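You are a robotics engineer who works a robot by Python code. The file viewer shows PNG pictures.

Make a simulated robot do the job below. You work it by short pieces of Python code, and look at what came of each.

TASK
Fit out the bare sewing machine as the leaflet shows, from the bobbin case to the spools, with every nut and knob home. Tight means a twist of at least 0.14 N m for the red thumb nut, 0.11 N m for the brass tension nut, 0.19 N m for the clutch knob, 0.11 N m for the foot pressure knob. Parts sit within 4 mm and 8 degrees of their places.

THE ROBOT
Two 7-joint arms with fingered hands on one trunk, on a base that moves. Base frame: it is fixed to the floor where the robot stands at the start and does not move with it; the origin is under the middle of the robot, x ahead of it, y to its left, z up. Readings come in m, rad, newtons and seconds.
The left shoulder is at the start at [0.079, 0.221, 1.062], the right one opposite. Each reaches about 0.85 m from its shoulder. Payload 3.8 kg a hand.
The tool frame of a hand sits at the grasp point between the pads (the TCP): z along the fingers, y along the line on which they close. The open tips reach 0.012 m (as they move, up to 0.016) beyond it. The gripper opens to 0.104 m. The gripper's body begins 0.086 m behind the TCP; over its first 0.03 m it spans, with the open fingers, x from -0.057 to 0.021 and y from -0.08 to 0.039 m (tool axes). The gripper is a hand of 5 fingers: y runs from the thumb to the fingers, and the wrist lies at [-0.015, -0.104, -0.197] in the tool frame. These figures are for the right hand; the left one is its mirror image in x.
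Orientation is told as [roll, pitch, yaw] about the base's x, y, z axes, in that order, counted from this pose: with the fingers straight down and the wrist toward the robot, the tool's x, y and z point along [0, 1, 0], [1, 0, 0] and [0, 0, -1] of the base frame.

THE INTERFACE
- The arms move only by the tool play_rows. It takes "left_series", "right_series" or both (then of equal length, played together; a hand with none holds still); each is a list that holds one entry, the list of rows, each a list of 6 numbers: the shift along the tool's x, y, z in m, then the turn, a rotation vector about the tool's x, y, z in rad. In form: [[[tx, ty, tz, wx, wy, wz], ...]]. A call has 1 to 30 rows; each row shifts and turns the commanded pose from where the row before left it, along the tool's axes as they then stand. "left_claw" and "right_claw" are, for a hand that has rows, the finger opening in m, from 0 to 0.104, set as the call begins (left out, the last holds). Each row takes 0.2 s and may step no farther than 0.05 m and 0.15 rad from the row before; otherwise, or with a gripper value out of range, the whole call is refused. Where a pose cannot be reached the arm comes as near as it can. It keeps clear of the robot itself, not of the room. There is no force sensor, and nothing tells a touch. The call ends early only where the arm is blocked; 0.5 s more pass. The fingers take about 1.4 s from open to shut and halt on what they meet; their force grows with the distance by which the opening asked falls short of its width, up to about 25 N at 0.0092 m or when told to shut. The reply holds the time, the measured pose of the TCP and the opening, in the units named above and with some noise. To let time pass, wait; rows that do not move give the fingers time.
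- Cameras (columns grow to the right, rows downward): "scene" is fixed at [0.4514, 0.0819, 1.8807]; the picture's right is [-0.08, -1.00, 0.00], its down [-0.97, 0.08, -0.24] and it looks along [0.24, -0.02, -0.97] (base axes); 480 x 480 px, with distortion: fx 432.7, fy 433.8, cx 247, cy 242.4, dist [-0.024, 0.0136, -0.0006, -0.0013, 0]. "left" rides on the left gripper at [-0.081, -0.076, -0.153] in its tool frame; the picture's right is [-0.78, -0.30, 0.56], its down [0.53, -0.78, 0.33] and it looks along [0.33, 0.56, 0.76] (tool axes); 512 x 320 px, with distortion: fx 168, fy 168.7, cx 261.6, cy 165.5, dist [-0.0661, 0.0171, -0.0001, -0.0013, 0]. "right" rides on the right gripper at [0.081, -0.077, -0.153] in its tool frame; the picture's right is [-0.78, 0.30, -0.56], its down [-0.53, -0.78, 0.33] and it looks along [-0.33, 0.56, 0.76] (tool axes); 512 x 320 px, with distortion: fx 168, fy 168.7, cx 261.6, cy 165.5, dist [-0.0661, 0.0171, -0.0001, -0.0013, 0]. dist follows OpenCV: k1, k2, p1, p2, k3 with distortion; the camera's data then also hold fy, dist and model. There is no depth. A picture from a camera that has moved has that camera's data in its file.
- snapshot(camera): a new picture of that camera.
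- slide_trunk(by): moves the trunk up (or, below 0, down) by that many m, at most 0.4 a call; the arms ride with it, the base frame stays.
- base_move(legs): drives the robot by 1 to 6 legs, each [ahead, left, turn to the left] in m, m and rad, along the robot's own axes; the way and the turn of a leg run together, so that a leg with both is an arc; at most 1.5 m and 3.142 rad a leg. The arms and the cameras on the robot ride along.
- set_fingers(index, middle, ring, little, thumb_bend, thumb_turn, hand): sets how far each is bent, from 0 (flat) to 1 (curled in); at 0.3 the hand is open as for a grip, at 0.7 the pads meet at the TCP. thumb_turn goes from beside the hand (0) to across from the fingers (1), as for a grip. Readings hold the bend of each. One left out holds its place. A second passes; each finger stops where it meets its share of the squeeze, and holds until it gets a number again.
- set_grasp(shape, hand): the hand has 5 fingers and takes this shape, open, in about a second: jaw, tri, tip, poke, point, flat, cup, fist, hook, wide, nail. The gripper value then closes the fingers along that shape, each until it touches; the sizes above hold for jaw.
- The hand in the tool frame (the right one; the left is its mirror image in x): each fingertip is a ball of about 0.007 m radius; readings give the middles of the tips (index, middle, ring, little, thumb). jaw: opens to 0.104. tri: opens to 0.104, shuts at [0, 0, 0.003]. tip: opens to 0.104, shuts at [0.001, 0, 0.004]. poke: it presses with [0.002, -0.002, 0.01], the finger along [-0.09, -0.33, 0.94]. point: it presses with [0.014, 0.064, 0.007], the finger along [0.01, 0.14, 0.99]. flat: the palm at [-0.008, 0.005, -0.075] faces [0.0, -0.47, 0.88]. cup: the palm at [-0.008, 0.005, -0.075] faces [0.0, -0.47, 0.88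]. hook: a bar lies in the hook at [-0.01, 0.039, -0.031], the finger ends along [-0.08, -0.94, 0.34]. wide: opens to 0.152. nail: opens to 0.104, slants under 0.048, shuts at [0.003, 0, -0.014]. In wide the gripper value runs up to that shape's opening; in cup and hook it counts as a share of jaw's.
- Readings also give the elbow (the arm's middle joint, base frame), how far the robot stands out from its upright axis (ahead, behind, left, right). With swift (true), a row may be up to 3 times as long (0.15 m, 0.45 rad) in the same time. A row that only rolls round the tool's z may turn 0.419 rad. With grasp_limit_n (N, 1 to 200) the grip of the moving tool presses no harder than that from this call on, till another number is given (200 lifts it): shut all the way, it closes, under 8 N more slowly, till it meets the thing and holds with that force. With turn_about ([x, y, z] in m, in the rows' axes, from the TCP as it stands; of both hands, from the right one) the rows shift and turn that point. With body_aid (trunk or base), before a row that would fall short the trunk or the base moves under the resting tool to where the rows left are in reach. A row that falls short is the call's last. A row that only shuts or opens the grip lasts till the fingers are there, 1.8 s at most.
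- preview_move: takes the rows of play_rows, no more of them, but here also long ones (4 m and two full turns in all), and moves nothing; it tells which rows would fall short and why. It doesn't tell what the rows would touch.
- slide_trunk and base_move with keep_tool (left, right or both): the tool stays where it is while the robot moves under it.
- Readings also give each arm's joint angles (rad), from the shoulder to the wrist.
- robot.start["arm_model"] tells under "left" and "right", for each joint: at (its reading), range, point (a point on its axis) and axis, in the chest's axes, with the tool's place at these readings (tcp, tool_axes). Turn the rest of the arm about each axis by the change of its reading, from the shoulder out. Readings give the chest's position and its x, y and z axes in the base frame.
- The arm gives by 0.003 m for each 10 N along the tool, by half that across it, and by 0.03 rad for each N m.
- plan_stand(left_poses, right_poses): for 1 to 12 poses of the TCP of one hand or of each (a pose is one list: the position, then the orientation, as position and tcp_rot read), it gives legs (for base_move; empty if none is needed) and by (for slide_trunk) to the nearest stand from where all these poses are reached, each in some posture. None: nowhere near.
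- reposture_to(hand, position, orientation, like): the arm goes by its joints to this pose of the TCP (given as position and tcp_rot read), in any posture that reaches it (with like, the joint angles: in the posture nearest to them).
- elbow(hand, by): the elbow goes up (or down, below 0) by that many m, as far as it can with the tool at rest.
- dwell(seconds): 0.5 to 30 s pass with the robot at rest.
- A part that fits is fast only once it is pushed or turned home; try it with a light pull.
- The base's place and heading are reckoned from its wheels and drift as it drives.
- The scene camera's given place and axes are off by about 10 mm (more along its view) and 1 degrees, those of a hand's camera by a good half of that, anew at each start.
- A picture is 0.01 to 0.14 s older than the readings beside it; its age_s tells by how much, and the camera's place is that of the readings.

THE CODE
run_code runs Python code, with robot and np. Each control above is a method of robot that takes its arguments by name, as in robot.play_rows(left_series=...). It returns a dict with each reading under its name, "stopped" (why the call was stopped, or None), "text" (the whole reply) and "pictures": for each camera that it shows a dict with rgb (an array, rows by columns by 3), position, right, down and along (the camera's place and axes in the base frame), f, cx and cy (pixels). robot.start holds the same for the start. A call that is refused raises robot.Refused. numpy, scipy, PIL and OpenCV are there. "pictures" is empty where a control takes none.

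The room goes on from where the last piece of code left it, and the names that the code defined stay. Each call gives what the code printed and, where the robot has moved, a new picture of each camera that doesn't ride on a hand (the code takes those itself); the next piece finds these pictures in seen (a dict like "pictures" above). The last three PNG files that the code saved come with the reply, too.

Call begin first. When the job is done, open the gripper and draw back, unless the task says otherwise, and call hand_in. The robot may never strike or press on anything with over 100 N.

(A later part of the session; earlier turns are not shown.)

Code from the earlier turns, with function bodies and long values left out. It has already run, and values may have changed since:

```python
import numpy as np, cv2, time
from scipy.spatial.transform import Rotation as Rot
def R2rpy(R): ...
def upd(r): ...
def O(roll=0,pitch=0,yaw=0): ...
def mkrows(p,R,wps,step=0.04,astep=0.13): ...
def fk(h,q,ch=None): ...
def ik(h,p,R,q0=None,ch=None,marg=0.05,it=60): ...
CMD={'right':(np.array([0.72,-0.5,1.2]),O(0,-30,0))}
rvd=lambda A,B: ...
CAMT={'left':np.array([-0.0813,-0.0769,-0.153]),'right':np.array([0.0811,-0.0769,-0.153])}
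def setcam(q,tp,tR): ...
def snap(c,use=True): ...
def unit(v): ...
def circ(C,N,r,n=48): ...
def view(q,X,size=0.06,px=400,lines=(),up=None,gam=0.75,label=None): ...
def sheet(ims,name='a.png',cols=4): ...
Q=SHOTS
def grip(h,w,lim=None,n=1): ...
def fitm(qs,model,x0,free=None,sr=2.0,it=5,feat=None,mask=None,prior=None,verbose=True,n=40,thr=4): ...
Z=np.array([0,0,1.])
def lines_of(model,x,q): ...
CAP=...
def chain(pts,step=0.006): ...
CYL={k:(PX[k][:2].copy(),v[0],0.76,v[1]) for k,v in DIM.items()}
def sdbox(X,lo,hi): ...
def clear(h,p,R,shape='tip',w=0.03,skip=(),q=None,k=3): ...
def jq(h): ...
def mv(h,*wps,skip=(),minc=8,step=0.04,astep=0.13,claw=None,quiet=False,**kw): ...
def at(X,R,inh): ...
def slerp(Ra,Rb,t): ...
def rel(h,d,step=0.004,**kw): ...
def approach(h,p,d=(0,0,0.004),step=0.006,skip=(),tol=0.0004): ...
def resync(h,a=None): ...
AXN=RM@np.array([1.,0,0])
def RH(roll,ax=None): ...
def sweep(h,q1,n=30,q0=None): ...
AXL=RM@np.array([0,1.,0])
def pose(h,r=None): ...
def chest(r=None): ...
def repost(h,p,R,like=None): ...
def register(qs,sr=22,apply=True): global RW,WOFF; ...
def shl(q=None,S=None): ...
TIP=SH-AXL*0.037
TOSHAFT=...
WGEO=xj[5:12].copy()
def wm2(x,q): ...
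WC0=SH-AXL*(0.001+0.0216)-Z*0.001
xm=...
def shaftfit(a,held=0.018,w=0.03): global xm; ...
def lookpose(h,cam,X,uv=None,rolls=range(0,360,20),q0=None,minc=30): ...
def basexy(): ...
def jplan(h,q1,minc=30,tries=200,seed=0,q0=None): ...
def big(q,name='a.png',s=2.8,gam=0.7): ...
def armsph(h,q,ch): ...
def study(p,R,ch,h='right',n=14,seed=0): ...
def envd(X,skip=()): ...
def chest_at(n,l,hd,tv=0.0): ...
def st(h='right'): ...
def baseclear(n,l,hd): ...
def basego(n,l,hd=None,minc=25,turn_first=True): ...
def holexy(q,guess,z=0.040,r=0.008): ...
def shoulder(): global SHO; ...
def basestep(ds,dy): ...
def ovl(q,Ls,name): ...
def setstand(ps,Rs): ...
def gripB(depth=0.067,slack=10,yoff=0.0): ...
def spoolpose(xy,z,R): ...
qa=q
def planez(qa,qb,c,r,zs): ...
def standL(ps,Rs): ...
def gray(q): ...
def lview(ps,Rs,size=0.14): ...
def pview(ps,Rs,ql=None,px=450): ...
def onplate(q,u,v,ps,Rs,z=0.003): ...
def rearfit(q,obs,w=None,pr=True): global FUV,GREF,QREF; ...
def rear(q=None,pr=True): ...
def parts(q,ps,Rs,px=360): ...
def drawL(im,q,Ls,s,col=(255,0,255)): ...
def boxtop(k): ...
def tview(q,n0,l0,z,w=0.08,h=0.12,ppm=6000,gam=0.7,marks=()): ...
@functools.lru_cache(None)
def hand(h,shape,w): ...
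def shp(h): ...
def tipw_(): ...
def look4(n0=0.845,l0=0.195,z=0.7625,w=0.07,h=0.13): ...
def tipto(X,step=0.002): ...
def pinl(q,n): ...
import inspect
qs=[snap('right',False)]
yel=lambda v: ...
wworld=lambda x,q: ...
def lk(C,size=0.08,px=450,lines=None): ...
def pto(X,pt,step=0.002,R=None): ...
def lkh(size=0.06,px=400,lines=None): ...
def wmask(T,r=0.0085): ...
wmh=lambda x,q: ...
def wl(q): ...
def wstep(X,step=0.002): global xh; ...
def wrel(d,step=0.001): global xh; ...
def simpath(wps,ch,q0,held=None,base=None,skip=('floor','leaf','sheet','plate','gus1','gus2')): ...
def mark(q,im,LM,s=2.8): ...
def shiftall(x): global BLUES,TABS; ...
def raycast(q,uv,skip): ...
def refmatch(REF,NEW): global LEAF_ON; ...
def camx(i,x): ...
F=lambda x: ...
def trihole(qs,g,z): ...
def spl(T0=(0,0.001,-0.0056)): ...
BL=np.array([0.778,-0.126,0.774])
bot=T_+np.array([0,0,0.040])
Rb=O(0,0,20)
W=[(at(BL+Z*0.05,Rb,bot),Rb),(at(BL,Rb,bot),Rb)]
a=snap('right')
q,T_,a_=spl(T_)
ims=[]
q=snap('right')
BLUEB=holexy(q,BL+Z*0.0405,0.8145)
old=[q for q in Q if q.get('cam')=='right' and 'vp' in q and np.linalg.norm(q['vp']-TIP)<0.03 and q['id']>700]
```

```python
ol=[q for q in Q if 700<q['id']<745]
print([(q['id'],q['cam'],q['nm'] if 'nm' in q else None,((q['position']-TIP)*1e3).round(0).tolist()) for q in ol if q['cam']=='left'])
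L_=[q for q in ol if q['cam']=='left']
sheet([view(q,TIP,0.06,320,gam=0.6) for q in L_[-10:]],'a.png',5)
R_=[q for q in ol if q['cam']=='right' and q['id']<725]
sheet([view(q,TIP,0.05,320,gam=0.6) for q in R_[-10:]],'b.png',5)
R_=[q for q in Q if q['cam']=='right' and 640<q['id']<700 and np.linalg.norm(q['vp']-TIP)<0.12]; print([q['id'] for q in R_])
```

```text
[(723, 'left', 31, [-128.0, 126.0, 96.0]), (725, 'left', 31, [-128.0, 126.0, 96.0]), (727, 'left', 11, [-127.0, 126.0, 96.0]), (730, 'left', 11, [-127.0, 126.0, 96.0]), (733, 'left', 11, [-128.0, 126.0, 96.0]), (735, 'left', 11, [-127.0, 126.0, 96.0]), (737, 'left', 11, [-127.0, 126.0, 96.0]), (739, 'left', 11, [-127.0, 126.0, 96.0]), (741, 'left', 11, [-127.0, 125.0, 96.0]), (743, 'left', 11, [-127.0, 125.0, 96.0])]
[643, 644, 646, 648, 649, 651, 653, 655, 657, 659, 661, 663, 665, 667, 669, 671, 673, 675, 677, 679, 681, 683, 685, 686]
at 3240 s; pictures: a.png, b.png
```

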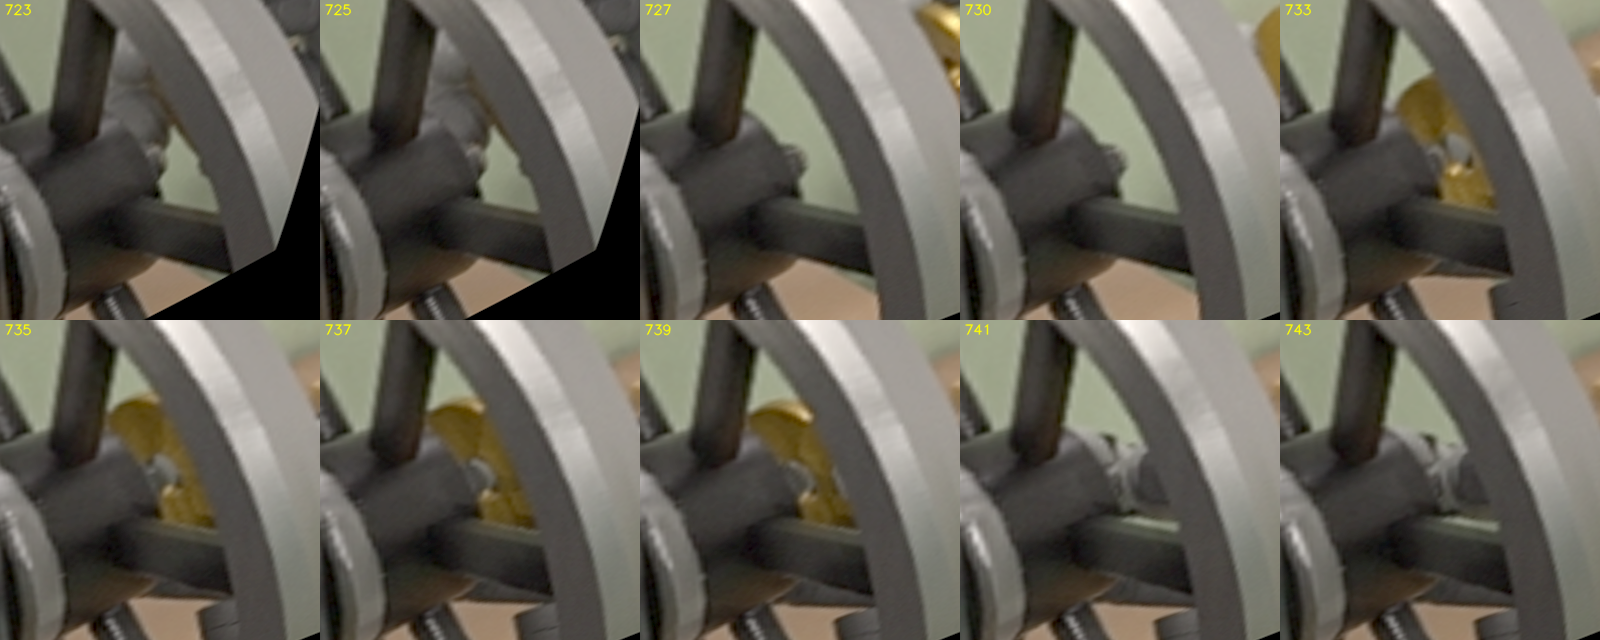

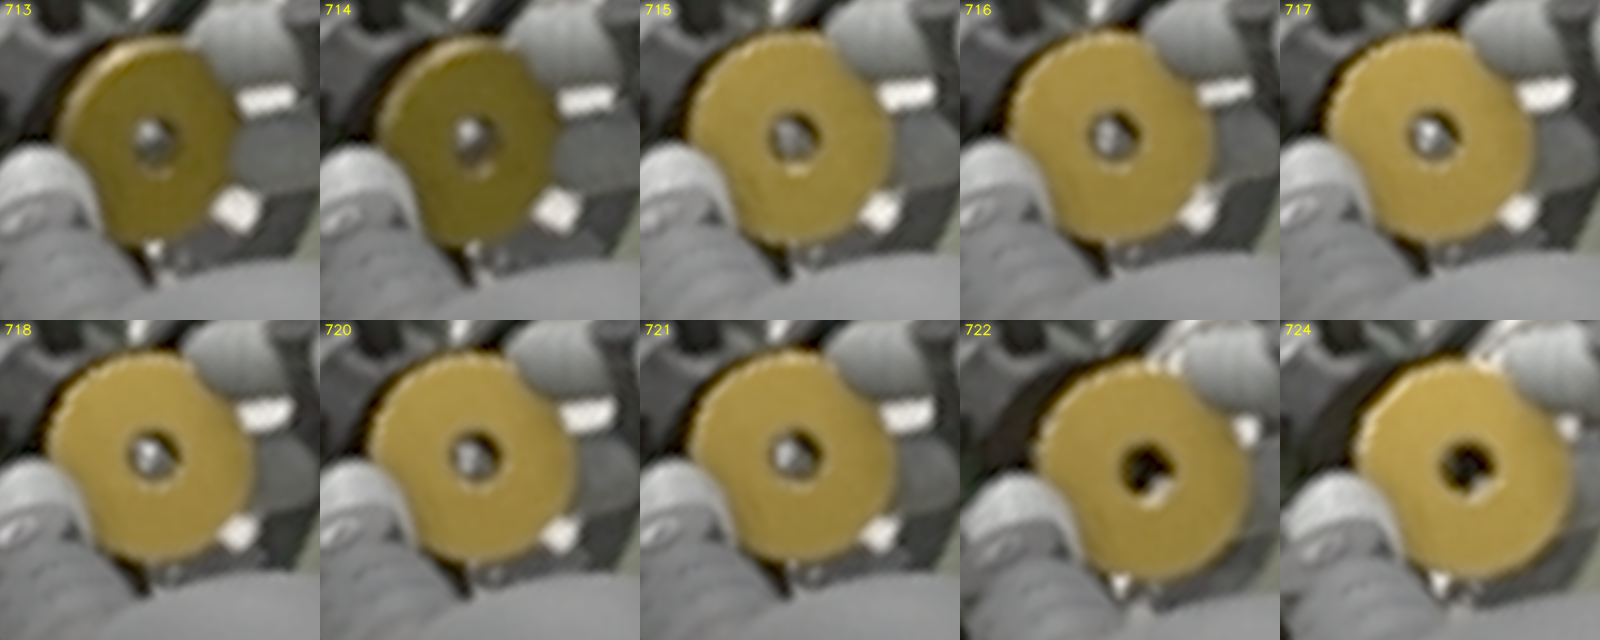

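```python
def lookpose2(h,cam,X,ch,uvs,q0,minc=25,other=None):
    cam=np.array(cam,float); dv=unit(np.array(X)-cam); c0=setcam(dict(cam=h),np.zeros(3),np.eye(3)); Rc=np.c_[c0['right'],c0['down'],c0['along']]; out=[]
    for uv in uvs:
        dt=Rc@unit([(uv[0]-261.6)/168,(uv[1]-165.5)/168,1])
        for r_ in range(0,360,20):
            R=Rot.from_rotvec(dv*np.radians(r_)).as_matrix()@Rot.align_vectors([dv],[dt])[0].as_matrix(); p=cam-R@CAMT[h]
            c=clear(h,p,R,'fist' if False else 'tip',0.003,k=1)[0][0]
            if c<minc: continue
            q,e=ik(h,p,R,q0,ch,marg=0.12,it=40)
            if e>1e-3: continue
            Xs,a,N,pts=armsph(h,q,ch); D=envd(Xs,('floor',)); c=min((d-a).min() for d in D.values())*1e3
            F=np.array(chain([(*pts[5],0.04),(*(0.3*pts[5]+0.7*pts[3]),0.04),(*pts[3],0.06)])); cb=(sdbox((F[:,:3]-ch[0])@ch[1],[-0.15,-0.15,-0.2],[0.16,0.15,0.2])-F[:,3]).min()*1e3
            co=1e3 if other is None else (np.linalg.norm(Xs[:,None]-other[0][None],axis=2)-a[:,None]-other[1][None]).min()*1e3
            if min(c,co)>minc and cb>5: out.append((round(min(c,co)),round(cb),uv,p,R,q))
    return out
pR=TIP+AXL*0.008; ql=np.array([1.2,0.1,0.9,1.2,0.5,-0.8,0.0])
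for B in [(0.27,-0.23,0),(0.28,-0.33,0),(0.27,-0.30,-15),(0.27,-0.33,-15),(0.26,-0.30,-28)]:
    ch=chest_at(*B,0.15); o=study(pR,RH(50,AXL),ch,n=8); o=[t for t in o if t[1][1]<1.57 and abs(t[1][2])<1.5]
    print(B,baseclear(*B)[0],[t[1] for t in o[:2]])
    if not o: continue
    Xr,ar,_,_=armsph('right',o[0][1],ch)
    for cam in ([0.61,-0.62,0.97],[0.62,-0.615,1.02],[0.66,-0.61,1.08]):
        L=lookpose2('left',cam,TIP,ch,[(380,160),(400,230),(420,100),(350,260)],ql,other=(Xr,ar))
        print('   ',cam,len(L),[(t[0],t[1],t[2],t[3].round(2).tolist(),t[5].round(1).tolist()) for t in sorted(L,key=lambda t:-min(t[0],t[1]+20))[:1]])
```

```text
(0.27, -0.23, 0) (152, 'legFL') [array([ 0.2 ,  1.08,  0.04,  1.36, -0.03,  1.32,  2.31]), array([ 0.25,  0.86,  0.24,  1.36,  2.8 , -1.35, -0.63])]
    [0.61, -0.62, 0.97] 0 []
    [0.62, -0.615, 1.02] 0 []
    [0.66, -0.61, 1.08] 0 []
(0.28, -0.33, 0) (84, 'stool') [array([ 0.04,  1.02,  0.08,  1.71, -0.05,  1.04,  2.22]), array([ 0.11,  0.73,  0.25,  1.71,  2.69, -1.11, -0.63])]
    [0.61, -0.62, 0.97] 2 [(35, 52, (400, 230), [0.77, -0.6, 1.07], [1.5, -0.3, -1.5, 1.6, -0.7, -1.4, 0.6])]
    [0.62, -0.615, 1.02] 2 [(37, 66, (400, 230), [0.8, -0.6, 1.06], [1.6, -0.3, -1.3, 1.6, -0.3, -1.4, 0.5])]
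    [0.66, -0.61, 1.08] 3 [(40, 86, (400, 230), [0.84, -0.61, 1.04], [1.7, -0.3, -1.2, 1.3, 0.4, -1.3, 0.5])]
(0.27, -0.3, -15) (86, 'stool') [array([ 0.75,  0.81, -0.51,  1.4 , -0.23,  1.12,  2.36]), array([ 0.63,  0.43, -0.  ,  1.4 ,  2.33, -1.3 , -0.46])]
    [0.61, -0.62, 0.97] 6 [(43, 72, (400, 230), [0.77, -0.64, 1.07], [1.1, -0.3, -1.1, 1.6, -0.8, -1.2, -0.1])]
    [0.62, -0.615, 1.02] 7 [(45, 90, (420, 100), [0.79, -0.57, 1.09], [1.7, -0.3, -1.3, 1.4, -0.3, -1.9, -0.0])]
    [0.66, -0.61, 1.08] 9 [(81, 71, (420, 100), [0.85, -0.6, 1.07], [1.9, -0.3, -1.3, 1.1, 0.5, -1.6, -0.2])]
(0.27, -0.33, -15) (61, 'stool') [array([ 0.72,  0.8 , -0.53,  1.48, -0.23,  1.04,  2.34]), array([ 0.59,  0.38, -0.02,  1.48,  2.29, -1.24, -0.44])]
    [0.61, -0.62, 0.97] 9 [(48, 78, (400, 230), [0.77, -0.68, 1.05], [1.2, -0.3, -1.1, 1.6, -0.5, -1.2, -0.5])]
    [0.62, -0.615, 1.02] 10 [(45, 77, (400, 230), [0.8, -0.64, 1.06], [1.1, -0.3, -0.9, 1.7, -0.4, -1.3, -0.3])]
    [0.66, -0.61, 1.08] 9 [(71, 80, (420, 100), [0.84, -0.65, 1.07], [1.8, -0.3, -1.2, 1.1, 0.4, -1.5, -0.5])]
(0.26, -0.3, -28) (39, 'stool') [array([ 1.07,  0.46, -0.76,  1.07, -0.33,  1.22,  2.39]), array([ 0.9 ,  0.1 , -0.08,  1.07,  2.09, -1.44, -0.47])]
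    [0.61, -0.62, 0.97] 9 [(51, 80, (420, 100), [0.75, -0.67, 1.09], [1.2, -0.3, -1.1, 1.4, -0.9, -1.5, -0.9])]
    [0.62, -0.615, 1.02] 12 [(50, 77, (420, 100), [0.79, -0.57, 1.09], [1.1, -0.3, -0.8, 1.6, -1.0, -1.7, -0.5])]
    [0.66, -0.61, 1.08] 12 [(48, 94, (420, 100), [0.83, -0.7, 1.06], [1.6, -0.3, -0.8, 1.1, 0.1, -1.6, -1.1])]
at 3240 s; pictures: none, as the robot has not moved
```

```python
mv('right',([0.74,-0.13,0.97],O(0,-5,25)),([0.72,-0.20,1.10],O(0,-15,25)),([0.72,-0.36,1.12],O(0,-25,20)),step=0.03); st('right')
basego(0.27,-0.30,-15,minc=40,turn_first=False)
x=register([snap('left',False),snap('right',False)])
for h in CMD: print(h,resync(h),Q[-1]['nm'],Q[-1].get('dx')); st(h)
print(basexy())
```

```text
mv right (48.0, 'blue', 'mid') (176.6, 'cam', 'cam')
[ 0.721 -0.36   1.122] [  0.1 -24.9  20.2] [ 1.67  0.96 -0.74  2.2   1.14 -1.43  0.75] elb [ 0.47 -0.68  1.06] [(125, 'head', 'thumb'), (134, 'hstud', 'index')] 1.0715
base clr (86, 'stool')
None [ 0.271 -0.298 -0.001]
None [ 0.271 -0.303 -0.268]
reg [-1.18 -0.03 -1.24] n [132, 133] med px 0.03 nuis [ 0.   0.1 -0.   0.7  0.8 -1.2 -0.  -0.1  0.6 -0.  -1.9  0.9]
right (array([-0.5,  0.1,  0.6]), array([ 0.0004,  0.0015, -0.    ])) 133 [-0.     -0.0001  0.0005  0.     -0.0021  0.001 ]
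[ 0.734 -0.561  1.12 ] [  0.2 -25.    4.7] [ 1.67  0.96 -0.74  2.2   1.14 -1.43  0.75] elb [ 0.4  -0.8   1.06] [(101, 'wheelM', 'thumb'), (116, 'top', 'thumb')] 1.0718
left (array([ 0.1, -0. , -0.2]), array([-0.0006, -0.0017,  0.0026])) 132 [-0.      0.0001 -0.      0.0007  0.0008 -0.0012]
[ 0.892 -0.079  1.098] [  0.2 -35.  -34.8] [ 0.46  1.16  0.5   1.98  1.47 -1.12 -0.05] elb [0.52 0.14 0.97] [(120, 'side', 'arm'), (124, 'shirt', 'arm')] 1.0718
(np.float64(0.2698562645790502), np.float64(-0.3023641038312314), np.float64(-0.2689956505988767))
at 3246 s; pictures: scene
```

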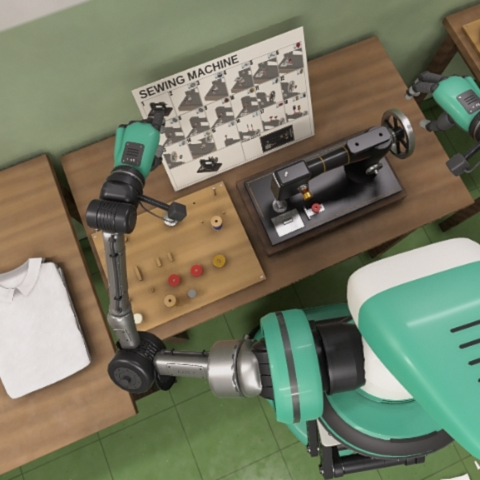

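```python
def simp(h,wps,q0=None,ch=None,other=None,skip=('floor',),pr=True,shape=None,w=None):
    ch=ch or chest(); q=np.array(jq(h) if q0 is None else q0); p,R=fk(h,q,ch)[:2]; W=(1e9,); E=0
    for p1,R1 in wps:
        p1=np.array(p1,float); n=max(1,int(np.ceil(max(np.linalg.norm(p1-p)/0.02,np.linalg.norm(rvd(R1,R))/0.08)))); wa=(1e9,); em=0; dm=0; cb=1e9; co=1e9
        for i in range(1,n+1):
            pp=p+(p1-p)*i/n; RR=slerp(R,R1,i/n); q2,e=ik(h,pp,RR,q,ch,marg=0.05); dm=max(dm,np.abs(q2-q).max()); q=q2; em=max(em,e)
            X,a,N,pts=armsph(h,q,ch); D=envd(X,skip); wa=min(wa,min((round(float((d-a).min())*1e3),k_) for k_,d in D.items()))
            F=np.array(chain([(*pts[5],0.04),(*(0.3*pts[5]+0.7*pts[3]),0.04),(*pts[3],0.06)])); cb=min(cb,(sdbox((F[:,:3]-ch[0])@ch[1],[-0.15,-0.15,-0.2],[0.16,0.15,0.2])-F[:,3]).min()*1e3)
            if other is not None: co=min(co,(np.linalg.norm(X[:,None]-other[0][None],axis=2)-a[:,None]-other[1][None]).min()*1e3)
        if pr: print(p1.round(3),np.degrees(R2rpy(R1)).round(0),'e %.4f dq %.2f'%(em,dm),q.round(2),'elb',pts[3].round(2),wa,'chest %.0f other %.0f'%(cb,min(co,999)))
        p,R=p1,R1; W=min(W,wa,(round(co),'other')); E=max(E,em)
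    return q,W,E
WR=[(np.array([0.758,-0.66,1.12]),RH(20,AXL)),(np.array([0.758,-0.66,0.951]),RH(50,AXL)),(TIP+AXL*0.002,RH(50,AXL))]
qR,_,_=simp('right',WR); Xr,ar,_,_=armsph('right',qR,chest())
cands=[]
for cam in ([0.61,-0.62,0.96],[0.60,-0.62,0.98],[0.615,-0.625,1.0]):
    for q0 in ([1.2,0.1,0.9,1.2,0.5,-0.8,0.0],[1.2,-0.2,-1.0,1.5,-0.6,-1.2,0.0],jq('left')):
        cands+=[(cam,)+t for t in lookpose2('left',cam,TIP,chest(),[(380,160),(400,230),(420,100),(440,170)],np.array(q0),other=(Xr,ar))]
for t in sorted(cands,key=lambda t:-min(t[1],t[2]+20))[:14]: print(t[0],t[1],t[2],t[3],t[4].round(2),np.degrees(R2rpy(t[5])).round(0),t[6].round(2))
```

```text
[ 0.758 -0.66   1.12 ] [ 90. -70.  -1.] e 0.0000 dq 0.15 [ 1.08  0.54 -0.16  1.15  2.69 -1.43 -0.76] elb [ 0.45 -0.73  0.91] (95, 'wheelM') chest 97 other 999
[ 0.758 -0.66   0.951] [ 90. -40.  -1.] e 0.0000 dq 0.05 [ 0.76  0.65 -0.24  1.2   2.64 -1.34 -0.6 ] elb [ 0.38 -0.74  0.87] (38, 'shaft2') chest 187 other 999
[ 0.759 -0.61   0.951] [ 90. -40.  -1.] e 0.0000 dq 0.06 [ 0.68  0.62 -0.25  1.37  2.62 -1.2  -0.61] elb [ 0.37 -0.73  0.86] (-2, 'shaft2') chest 182 other 999
[0.615, -0.625, 1.0] 63 84 (440, 170) [ 0.78 -0.65  1.09] [ 90.  -3. -74.] [ 1.81 -0.28 -1.47  1.35 -0.06 -1.52 -0.05]
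[0.615, -0.625, 1.0] 60 85 (440, 170) [ 0.78 -0.65  1.09] [ 90.  -3. -74.] [ 1.79 -0.28 -1.45  1.35 -0.09 -1.52 -0.08]
[0.615, -0.625, 1.0] 59 85 (440, 170) [ 0.78 -0.65  1.09] [ 90.  -3. -74.] [ 1.78 -0.28 -1.45  1.35 -0.09 -1.52 -0.08]
[0.615, -0.625, 1.0] 53 80 (440, 170) [ 0.77 -0.56  1.08] [ 77. -39. -56.] [ 1.21 -0.28 -1.14  1.59 -0.97 -1.63  0.13]
[0.615, -0.625, 1.0] 53 80 (440, 170) [ 0.77 -0.56  1.08] [ 77. -39. -56.] [ 1.21 -0.28 -1.14  1.59 -0.97 -1.63  0.13]
[0.61, -0.62, 0.96] 47 84 (420, 100) [ 0.73 -0.53  1.07] [ 92. -39. -52.] [ 1.29 -0.28 -1.35  1.51 -1.11 -1.88  0.07]
[0.61, -0.62, 0.96] 47 84 (420, 100) [ 0.73 -0.53  1.07] [ 92. -39. -52.] [ 1.29 -0.28 -1.35  1.51 -1.11 -1.88  0.07]
[0.6, -0.62, 0.98] 47 75 (400, 230) [ 0.77 -0.64  1.07] [ 83. -24. -82.] [ 1.16 -0.28 -1.1   1.6  -0.72 -1.24 -0.13]
[0.6, -0.62, 0.98] 47 82 (400, 230) [ 0.77 -0.64  1.07] [ 83. -24. -82.] [ 1.21 -0.26 -1.14  1.6  -0.67 -1.27 -0.09]
[0.6, -0.62, 0.98] 47 77 (440, 170) [ 0.75 -0.58  1.09] [ 90. -36. -68.] [ 1.18 -0.27 -1.21  1.62 -1.05 -1.53  0.04]
[0.61, -0.62, 0.96] 46 84 (420, 100) [ 0.73 -0.53  1.07] [ 92. -39. -52.] [ 1.3  -0.28 -1.35  1.51 -1.11 -1.88  0.07]
[0.6, -0.62, 0.98] 46 88 (380, 160) [ 0.77 -0.62  1.07] [ 89.  -6. -68.] [ 1.72 -0.28 -1.47  1.41 -0.18 -1.68 -0.03]
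[0.6, -0.62, 0.98] 46 72 (440, 170) [ 0.75 -0.58  1.09] [ 90. -36. -68.] [ 1.14 -0.28 -1.19  1.62 -1.09 -1.49  0.02]
[0.6, -0.62, 0.98] 46 88 (380, 160) [ 0.77 -0.62  1.07] [ 89.  -6. -68.] [ 1.72 -0.28 -1.47  1.4  -0.17 -1.69 -0.02]
at 3246 s; pictures: none, as the robot has not moved
```

```python
upd(robot.set_grasp(shape='nail',hand='right')); grip('right',0.03,200); grip('left',0.003,200)
mv('right',WR[0],step=0.03); mv('right',WR[1],step=0.03); st('right')
Xr,ar,_,_=armsph('right',jq('right'),chest())
GL=[t for t in cands if t[0]==[0.6,-0.62,0.98] and t[3]==(440,170)]; GL=sorted(GL,key=lambda t:-t[1])[0]; GLp,GLR=GL[4],GL[5]
WL=[(np.array([0.84,-0.28,1.14]),O(30,-35,-50)),(GLp+[0.02,0.08,0.03],GLR),(GLp,GLR)]
simp('left',WL,other=(Xr,ar))
print(robot.preview_move(left_series=[mkrows(*CMD['left'],WL,0.05,0.15)])['text'][:400])
q=snap('right'); big(q,'a.png')
```

```text
mv right (86.6, 'wheelM', 'thumb') (424.6, 'cam', 'cam')
mv right (39.2, 'shaft2', 'thumb') (565.3, 'index', 'index')
[ 0.758 -0.661  0.95 ] [ 90.  -40.   -0.5] [ 0.73  0.51 -0.04  1.2   2.42 -1.41 -0.5 ] elb [ 0.39 -0.71  0.85] [(36, 'shaft2', 'index'), (50, 'shaft', 'index')] 1.0731
[ 0.84 -0.28  1.14] [ 30. -35. -50.] e 0.0001 dq 0.24 [ 0.17  2.2   0.55  2.3   0.96 -0.7   1.06] elb [0.5  0.1  1.25] (125, 'side') chest 70 other 292
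[ 0.767 -0.495  1.121] [ 90. -36. -68.] e 0.1156 dq 0.40 [-1.1   2.52  1.46  2.34 -0.2  -1.6   0.59] elb [ 0.68 -0.03  1.12] (95, 'arm') chest 8 other 230
[ 0.747 -0.575  1.091] [ 90. -36. -68.] e 0.1835 dq 0.03 [-1.1   2.52  1.41  2.33 -0.22 -1.47  0.65] elb [ 0.68 -0.03  1.12] (95, 'arm') chest 65 other 228
every row is in reach
left fingertips at the last pose, as now bent (base frame): [[0.875, -0.382, 1.094], [0.837, -0.388, 1.097], [0.823, -0.384, 1.108], [0.814, -0.382, 1.116], [0.864, -0.371, 1.083]]
at 3256 s; pictures: scene, a.png
```

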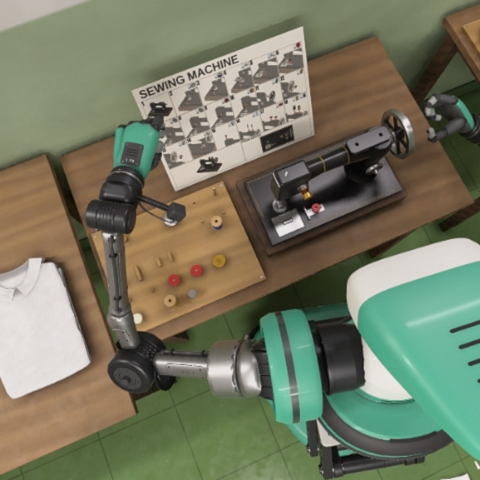

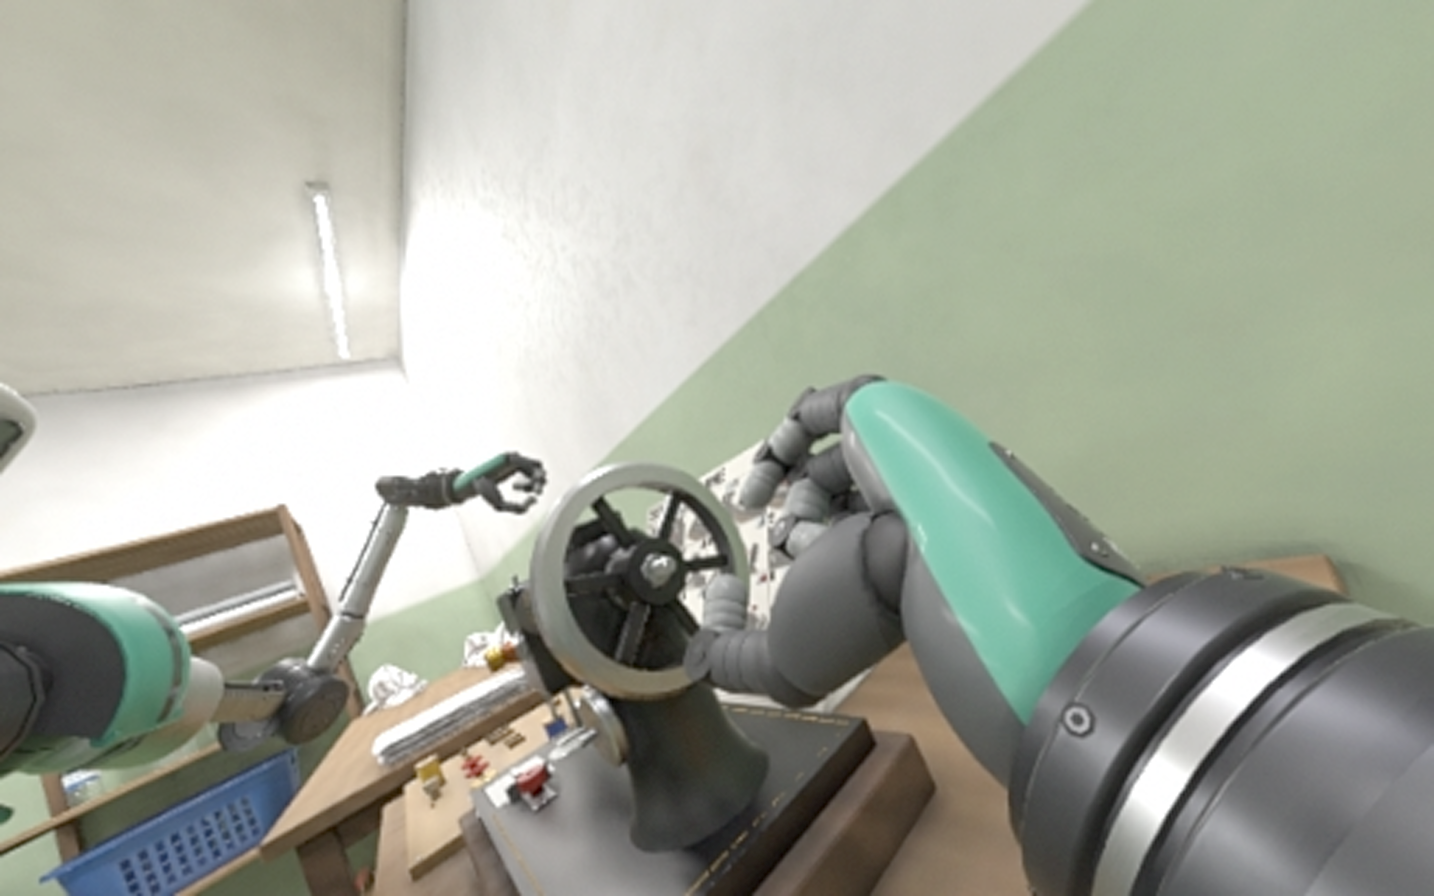

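```python
gpre=(GLp+np.array([0.03,0.10,0.05]),GLR); qpre,e=ik('left',*gpre,GL[6],marg=0.1); print(qpre.round(2),e,fk('left',qpre)[2][3].round(2),fk('left',GL[6])[2][3].round(2))
print(sweep('left',qpre))
q0=jq('left')
for s in np.linspace(0,1,7):
    p,R,pts,_=fk('left',q0+(qpre-q0)*s); print(p.round(2),pts[3].round(2),pts[5].round(2))
simp('left',[(GLp,GLR)],q0=qpre,other=(Xr,ar))
```

```text
[ 1.17 -0.02 -1.06  1.99 -0.91 -1.5  -0.15] 1.485620781150259e-06 [ 0.63 -0.2   0.9 ] [ 0.6  -0.27  0.91]
((-24.6, 'head', 'cam', 0.62), 163.8)
[ 0.89 -0.08  1.1 ] [0.52 0.14 0.97] [0.74 0.05 1.2 ]
[ 0.93 -0.09  1.01] [0.55 0.11 0.92] [ 0.77 -0.    1.13]
[ 0.96 -0.15  0.95] [0.57 0.05 0.89] [ 0.79 -0.09  1.09]
[ 0.96 -0.22  0.94] [ 0.6  -0.01  0.87] [ 0.79 -0.19  1.07]
[ 0.94 -0.32  0.97] [ 0.62 -0.07  0.87] [ 0.74 -0.3   1.07]
[ 0.89 -0.41  1.05] [ 0.63 -0.14  0.88] [ 0.67 -0.4   1.08]
[ 0.78 -0.48  1.14] [ 0.63 -0.2   0.9 ] [ 0.56 -0.46  1.09]
[ 0.747 -0.575  1.091] [ 90. -36. -68.] e 0.0000 dq 0.07 [ 1.18 -0.27 -1.22  1.62 -1.05 -1.53  0.05] elb [ 0.6  -0.27  0.91] (29, 'bed') chest 70 other 113
at 3256 s; pictures: none, as the robot has not moved
```

```python
GL=[t for t in cands if t[0]==[0.6,-0.62,0.98] and t[3]==(380,160) and t[6][0]>1.6][0]; GLp,GLR=GL[4],GL[5]
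gpre=(GLp+np.array([0.03,0.10,0.06]),GLR); qpre,e=ik('left',*gpre,GL[6],marg=0.1); print(qpre.round(2),e,fk('left',qpre)[2][3].round(2),fk('left',GL[6])[2][3].round(2))
print(sweep('left',qpre)); qs=jplan('left',qpre,minc=60,tries=300); print([q.round(2) for q in qs])
qa=jq('left')
for qb in qs:
    print(sweep('left',qb,20,qa))
    for s in np.linspace(0,1,5):
        p,R,pts,_=fk('left',qa+(qb-qa)*s); print(p.round(2),pts[3].round(2),pts[5].round(2))
    qa=qb
simp('left',[(GLp,GLR)],q0=qpre,other=(Xr,ar))
```

```text
[ 1.77  0.05 -1.34  1.79 -0.08 -1.74 -0.15] 2.508787110442829e-06 [ 0.68 -0.2   1.06] [ 0.64 -0.29  1.04]
((38.1, 'yellow', 'arm', 0.38), 156.5)
Traceback (most recent call last):
  File "code741", line 3, in <module>
    print(sweep('left',qpre)); qs=jplan('left',qpre,minc=60,tries=300); print([q.round(2) for q in qs])
                                  ~~~~~^^^^^^^^^^^^^^^^^^^^^^^^^^^^^^^
  File "code346", line 14, in jplan
    if best is None: raise RuntimeError('no jplan')
                     ^^^^^^^^^^^^^^^^^^^^^^^^^^^^^^
RuntimeError: no jplan
at 3256 s; pictures: none, as the robot has not moved
```

```python
q0=jq('left')
for dv in ([0.25,0,0,0,0,0,0],[0.3,0.2,0,0,0,0,0],[0.4,0.1,0,-0.1,0,0,0]):
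    qm=(q0+qpre)/2+np.array(dv); print(qm.round(2),sweep('left',qm,20,q0),sweep('left',qpre,20,qm),fk('left',qm)[0].round(2),fk('left',qm)[2][3].round(2))
simp('left',[(GLp,GLR)],q0=qpre,other=(Xr,ar))
```

```text
[ 1.37  0.6  -0.42  1.89  0.69 -1.43 -0.1 ] ((60.0, 'yellow', 'arm', 0.58), 395.4) ((55.4, 'head', 'arm', 1.0), 157.9) [ 0.94 -0.29  1.13] [ 0.67 -0.02  0.98]
[ 1.42  0.8  -0.42  1.89  0.69 -1.43 -0.1 ] ((85.9, 'yellow', 'arm', 0.53), 449.6) ((55.4, 'head', 'arm', 1.0), 157.9) [ 0.96 -0.2   1.16] [0.66 0.03 1.01]
[ 1.52  0.7  -0.42  1.79  0.69 -1.43 -0.1 ] ((80.1, 'yellow', 'arm', 0.47), 456.2) ((55.4, 'head', 'arm', 1.0), 157.9) [ 0.97 -0.22  1.19] [0.67 0.   1.02]
[ 0.769 -0.624  1.066] [ 89.  -6. -68.] e 0.0000 dq 0.07 [ 1.72 -0.28 -1.47  1.4  -0.17 -1.68 -0.02] elb [ 0.64 -0.29  1.04] (39, 'head') chest 86 other 70
at 3256 s; pictures: none, as the robot has not moved
```

```python
QL0=jq('left').copy(); PL0=pose('left')
qm=(q0+qpre)/2+np.array([0.3,0.2,0,0,0,0,0]); QLM=qm.copy(); QLP=qpre.copy(); GPRE=gpre
r=repost('left',*fk('left',qm)[:2],like=qm); print(r.get('stopped')); st('left')
print(sweep('left',qpre)); assert sweep('left',qpre)[0][0]>45
r=repost('left',*gpre,like=qpre); print(r.get('stopped')); st('left'); CMD['left']=gpre
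simp('left',[(GLp,GLR)],other=(Xr,ar))
mv('left',(GLp,GLR),step=0.015,minc=25); st('left')
b=snap('left'); big(b,'a.png'); a=snap('right')
sheet([view(b,TIP,0.06,500,gam=0.6),view(a,TIP,0.06,500,gam=0.6)],'b.png',2)
```

```text
None
[ 0.958 -0.196  1.156] [ 37.4 -25.4 -47.2] [ 1.64  1.   -0.74  1.88  0.85 -1.28  0.05] elb [0.64 0.07 1.05] [(161, 'wall', 'ring'), (174, 'yellow', 'arm')] 1.0726
((54.9, 'head', 'arm', 1.0), 157.1)
None
[ 0.798 -0.523  1.127] [ 89.   -6.2 -67.4] [ 2.1   0.09 -1.59  1.79  0.24 -1.72  0.15] elb [ 0.68 -0.19  1.15] [(96, 'pillar', 'cam'), (99, 'wheelM', 'cam')] 1.0726
[ 0.769 -0.624  1.066] [ 89.  -6. -68.] e 0.0000 dq 0.07 [ 2.01 -0.29 -1.69  1.4   0.18 -1.68  0.22] elb [ 0.63 -0.29  1.11] (46, 'wheelM') chest 67 other 70
mv left (46.6, 'wheelM', 'thumb') (73.8, 'index', 'index')
[ 0.767 -0.625  1.065] [ 89.   -6.2 -67.4] [ 1.92 -0.28 -1.62  1.4   0.07 -1.69  0.15] elb [ 0.64 -0.29  1.09] [(45, 'wheelM', 'thumb'), (81, 'head', 'arm')] 1.0711
at 3264 s; pictures: scene, a.png, b.png
```

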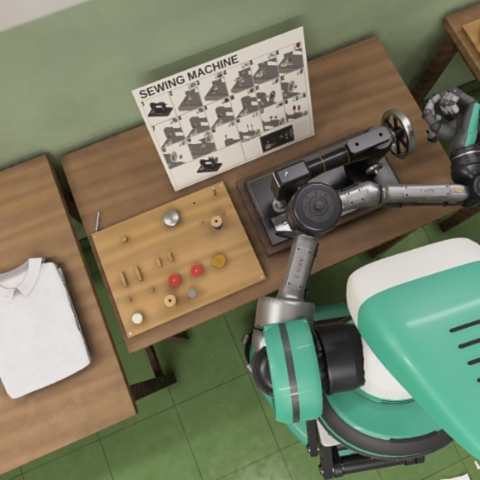

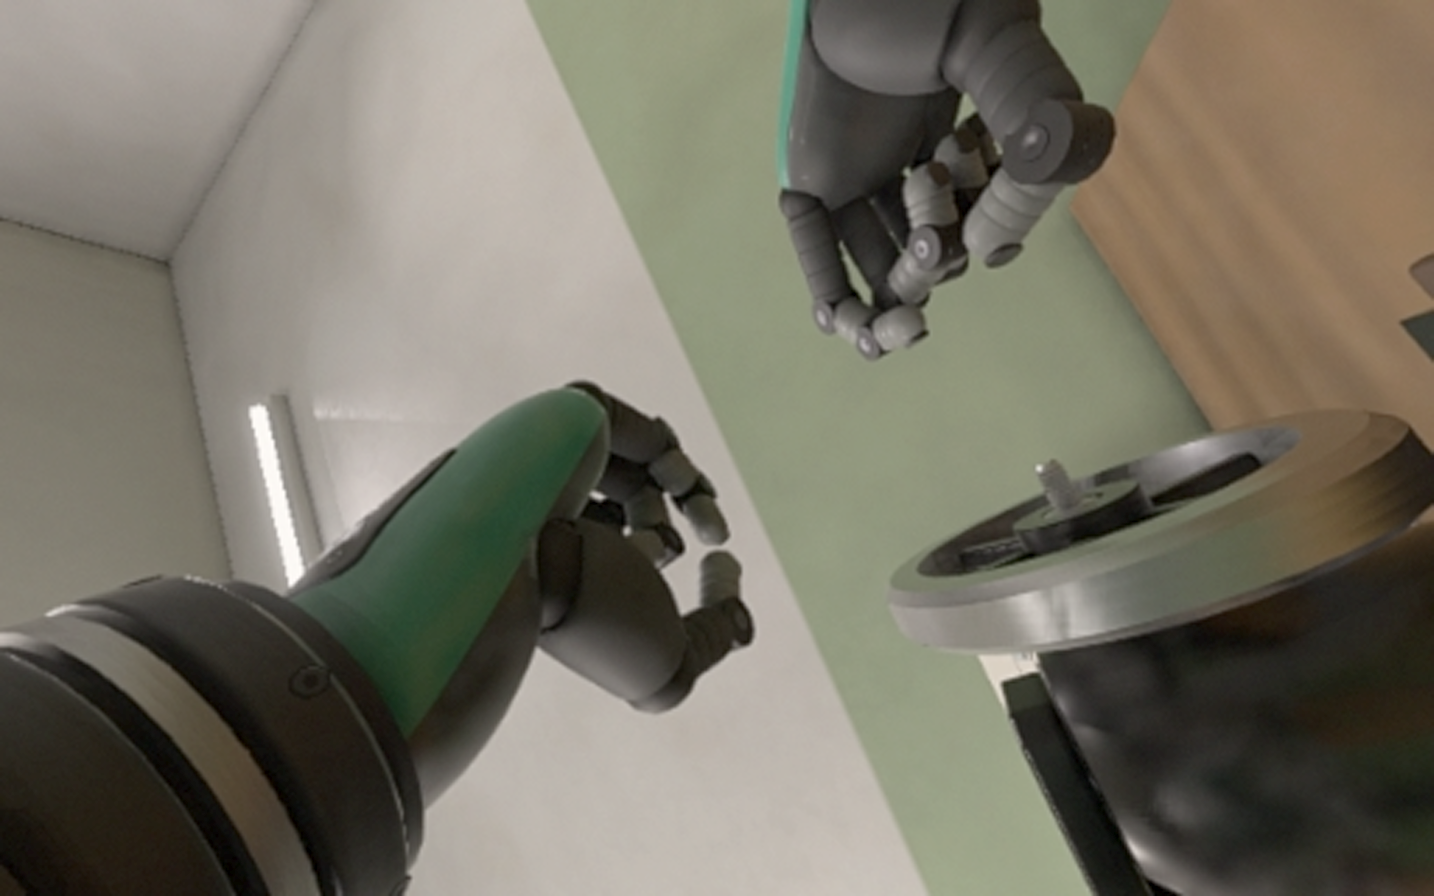

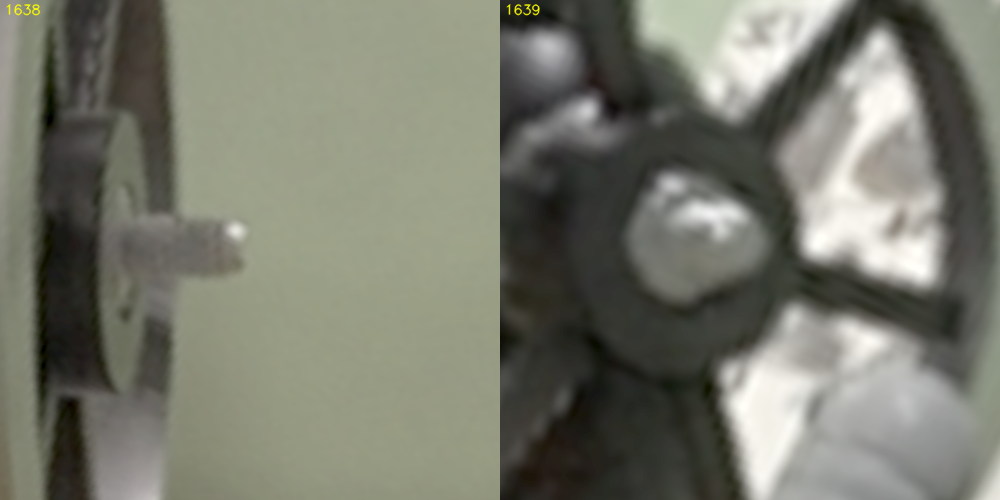

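```python
INW=np.array([0.003,-0.0015,-0.008]); R135=RH(132,AXL)
Xl,al,_,_=armsph('left',jq('left'),chest())
W=[(at(TIP-AXL*0.04,RH(90,AXL),INW),RH(90,AXL)),(at(TIP-AXL*0.04,R135,INW),R135),(at(TIP-AXL*0.003,R135,INW),R135),(at(TIP+AXL*0.013,R135,INW),R135)]
simp('right',W,other=(Xl,al))
grip('right',0.024,200)
mv('right',*W[:2],step=0.02,skip=('shaft2',)); st('right'); a0=snap('right')
mv('right',W[2],step=0.006,skip=('shaft2','shaft','wheelM'),minc=3); grip('right',0.024); a1=snap('right'); b1=snap('left'); st('right')
big(a1,'a.png')
sheet([view(a0,TIP,0.06,500,shl(),gam=0.6),view(a1,TIP,0.06,500,gam=0.6),view(b1,TIP,0.06,500,gam=0.6)],'b.png',3)
```

```text
[ 0.76  -0.644  0.948] [90.  0. -1.] e 0.0000 dq 0.09 [ 0.66  0.82 -0.22  1.5   2.32 -1.09  0.23] elb [ 0.34 -0.76  0.89] (22, 'shaft2') chest 172 other 71
[ 0.758 -0.644  0.948] [90. 42. -1.] e 0.0000 dq 0.08 [ 0.95  1.01 -0.53  1.52  2.17 -1.24  1.03] elb [ 0.35 -0.8   0.95] (22, 'shaft2') chest 227 other 70
[ 0.758 -0.607  0.948] [90. 42. -1.] e 0.0000 dq 0.06 [ 0.93  1.01 -0.55  1.63  2.13 -1.15  1.1 ] elb [ 0.34 -0.8   0.95] (-3, 'shaft2') chest 252 other 55
[ 0.758 -0.591  0.948] [90. 42. -1.] e 0.0000 dq 0.04 [ 0.92  1.01 -0.56  1.67  2.11 -1.12  1.13] elb [ 0.35 -0.8   0.95] (-15, 'wheelM') chest 251 other 46
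mv right (35.0, 'wheelM', 'index') (69.0, 'thumb', 'index')
[ 0.759 -0.643  0.948] [89.8 42.1 -1.1] [ 0.93  1.01 -0.51  1.53  2.15 -1.24  1.04] elb [ 0.35 -0.8   0.95] [(20, 'shaft2', 'thumb'), (34, 'shaft', 'index')] 1.0709
mv right (21.2, 'collar', 'index') (56.4, 'wrist', 'index')
[ 0.759 -0.606  0.949] [89.7 41.9 -1.1] [ 0.92  1.01 -0.54  1.64  2.13 -1.14  1.1 ] elb [ 0.34 -0.8   0.95] [(-4, 'shaft', 'thumb'), (-4, 'wheelM', 'index')] 1.0721
at 3270 s; pictures: scene, a.png, b.png
```

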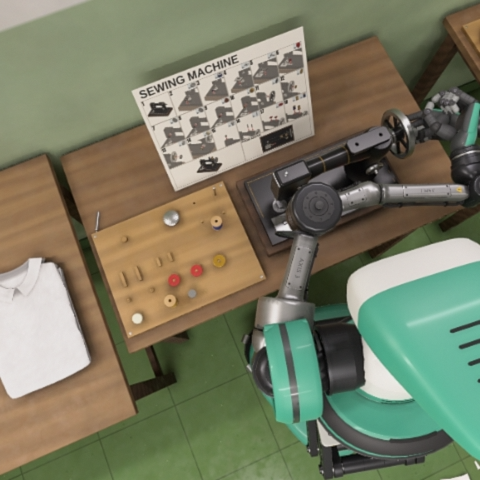

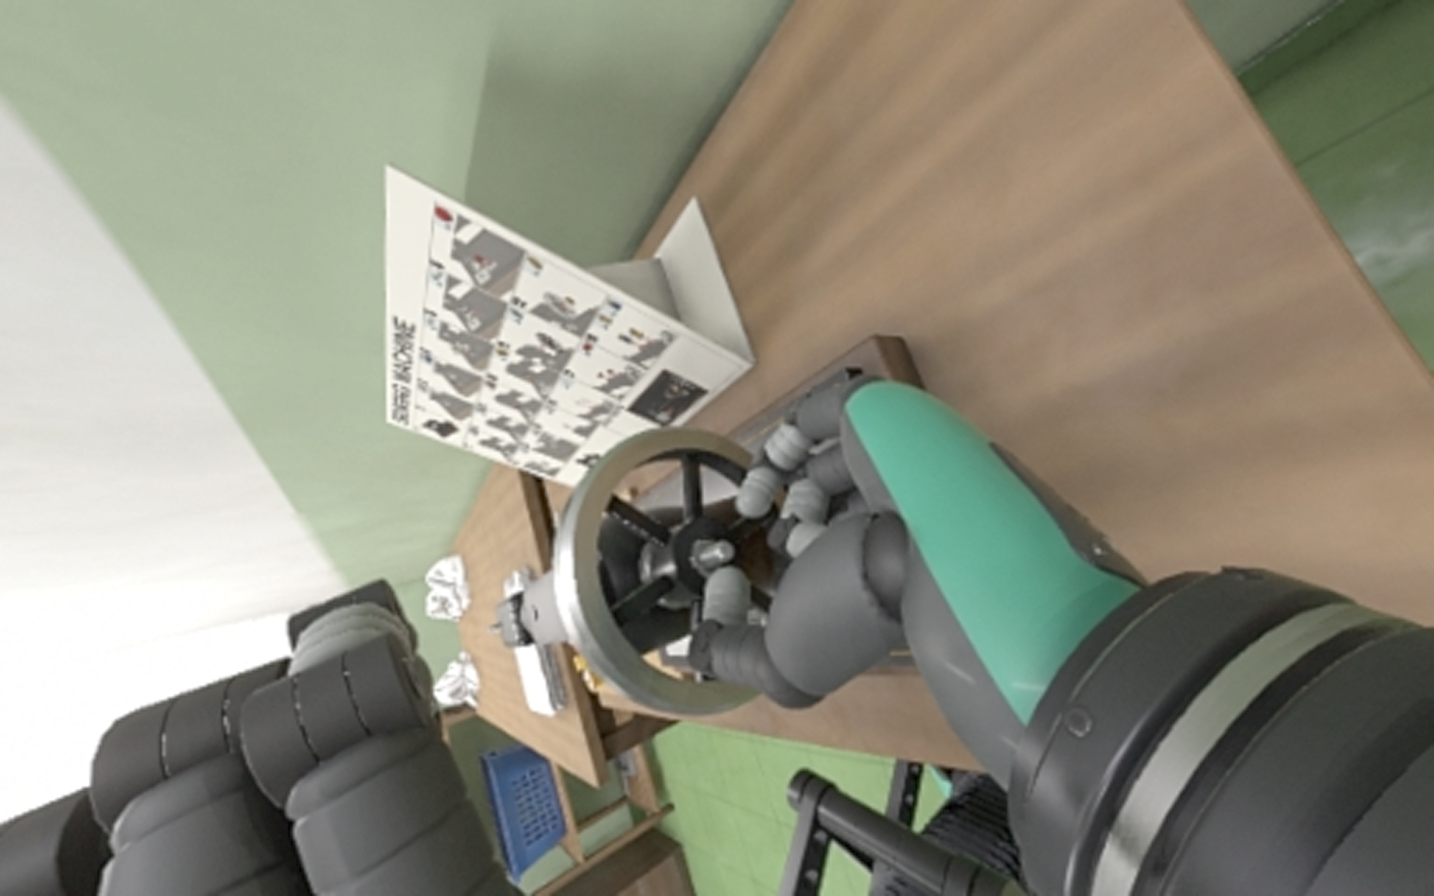

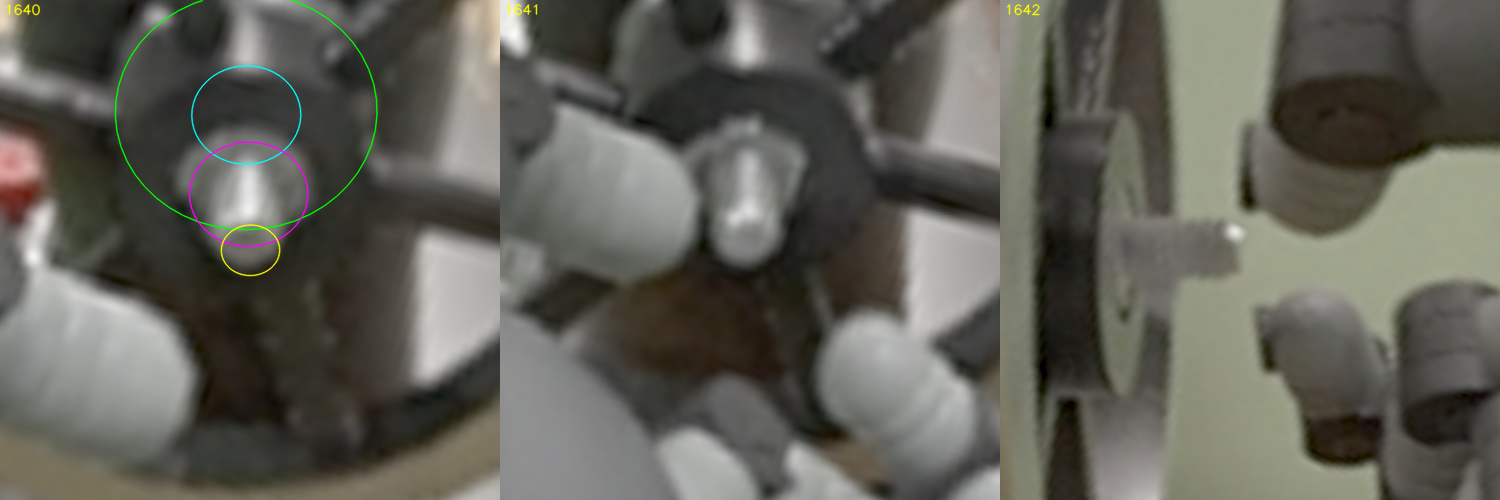

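```python
def stubm(x,q): 
    T=x[:3]; return [(circ(T-AXL*0.0008,AXL,x[3],48),'hull',0),(circ(T,AXL,x[3]-0.0008,48),'hull',0),(circ(T-AXL*-0.010,AXL,x[3],48),'hull',0)]
def stubm(x,q):
    T=x[:3]; e=unit(np.cross(AXL,q['position']-T)); L=lambda s:np.array([T+e*s*x[3]+AXL*t for t in np.linspace(0.0015,0.0065,12)])
    return [(circ(T+AXL*0.0008,AXL,x[3],48),'hull',0),(circ(T,AXL,x[3]-0.0008,48),'hull',0),(circ(T+AXL*0.012,AXL,x[3],48),'hull',0),(L(1),'all',0),(L(-1),'all',0)]
def stubfit(q,T0,r=0.0037,end=True,freer=False):
    d0=unit(T0-q['position']); e1=unit(np.cross(d0,AXL)); e2=np.cross(d0,e1); mk=lambda y:np.r_[T0+e1*y[0]+e2*y[1],y[2]]
    y=np.array([0,0,r]); free=[0]+([1] if end else [])+([2] if freer else [])
    for k in range(2): y=fitm([q],lambda y,q:stubm(mk(y),q),y,free=free,sr=1.5,it=4,mask=lambda q,P,j:np.full(len(P),j!=2 and (end or j>2)),verbose=False,thr=3)
    return mk(y)
xa=stubfit(a1,TIP+[-0.0006,0.0008,0.0012],freer=True); xb=stubfit(b1,TIP+[0,0.0008,0.0005],freer=True); print((xa[:3]-TIP)*1e3,xa[3],(xb[:3]-TIP)*1e3,xb[3])
xa0=stubfit(a0,TIP+[-0.0006,0.0008,0.0012],freer=True); print((xa0[:3]-TIP)*1e3,xa0[3])
for a in (a0,a1): print('wheel',(shaftfit(a,held=0.02)*1e3).round(2),a['nm'])
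sheet([view(a1,TIP,0.03,500,lines_of(stubm,xa,a1),gam=0.6),view(b1,TIP,0.03,500,lines_of(stubm,xb,b1),gam=0.6),view(a1,WC0,0.16,500,lines_of(wm2,xm,a1))],'b.png',3)
```

```text
[-0.4906  0.7853  1.183 ] 0.003938979054073118 [-0.1151  1.5208  0.0777] 0.003512169090262442
[-0.3899  0.8398  1.2777] 0.004094217698889325
wheel [-0.74 -1.16  1.97] 97
wheel [-0.69 -0.39  1.93] 97
at 3270 s; pictures: b.png
```

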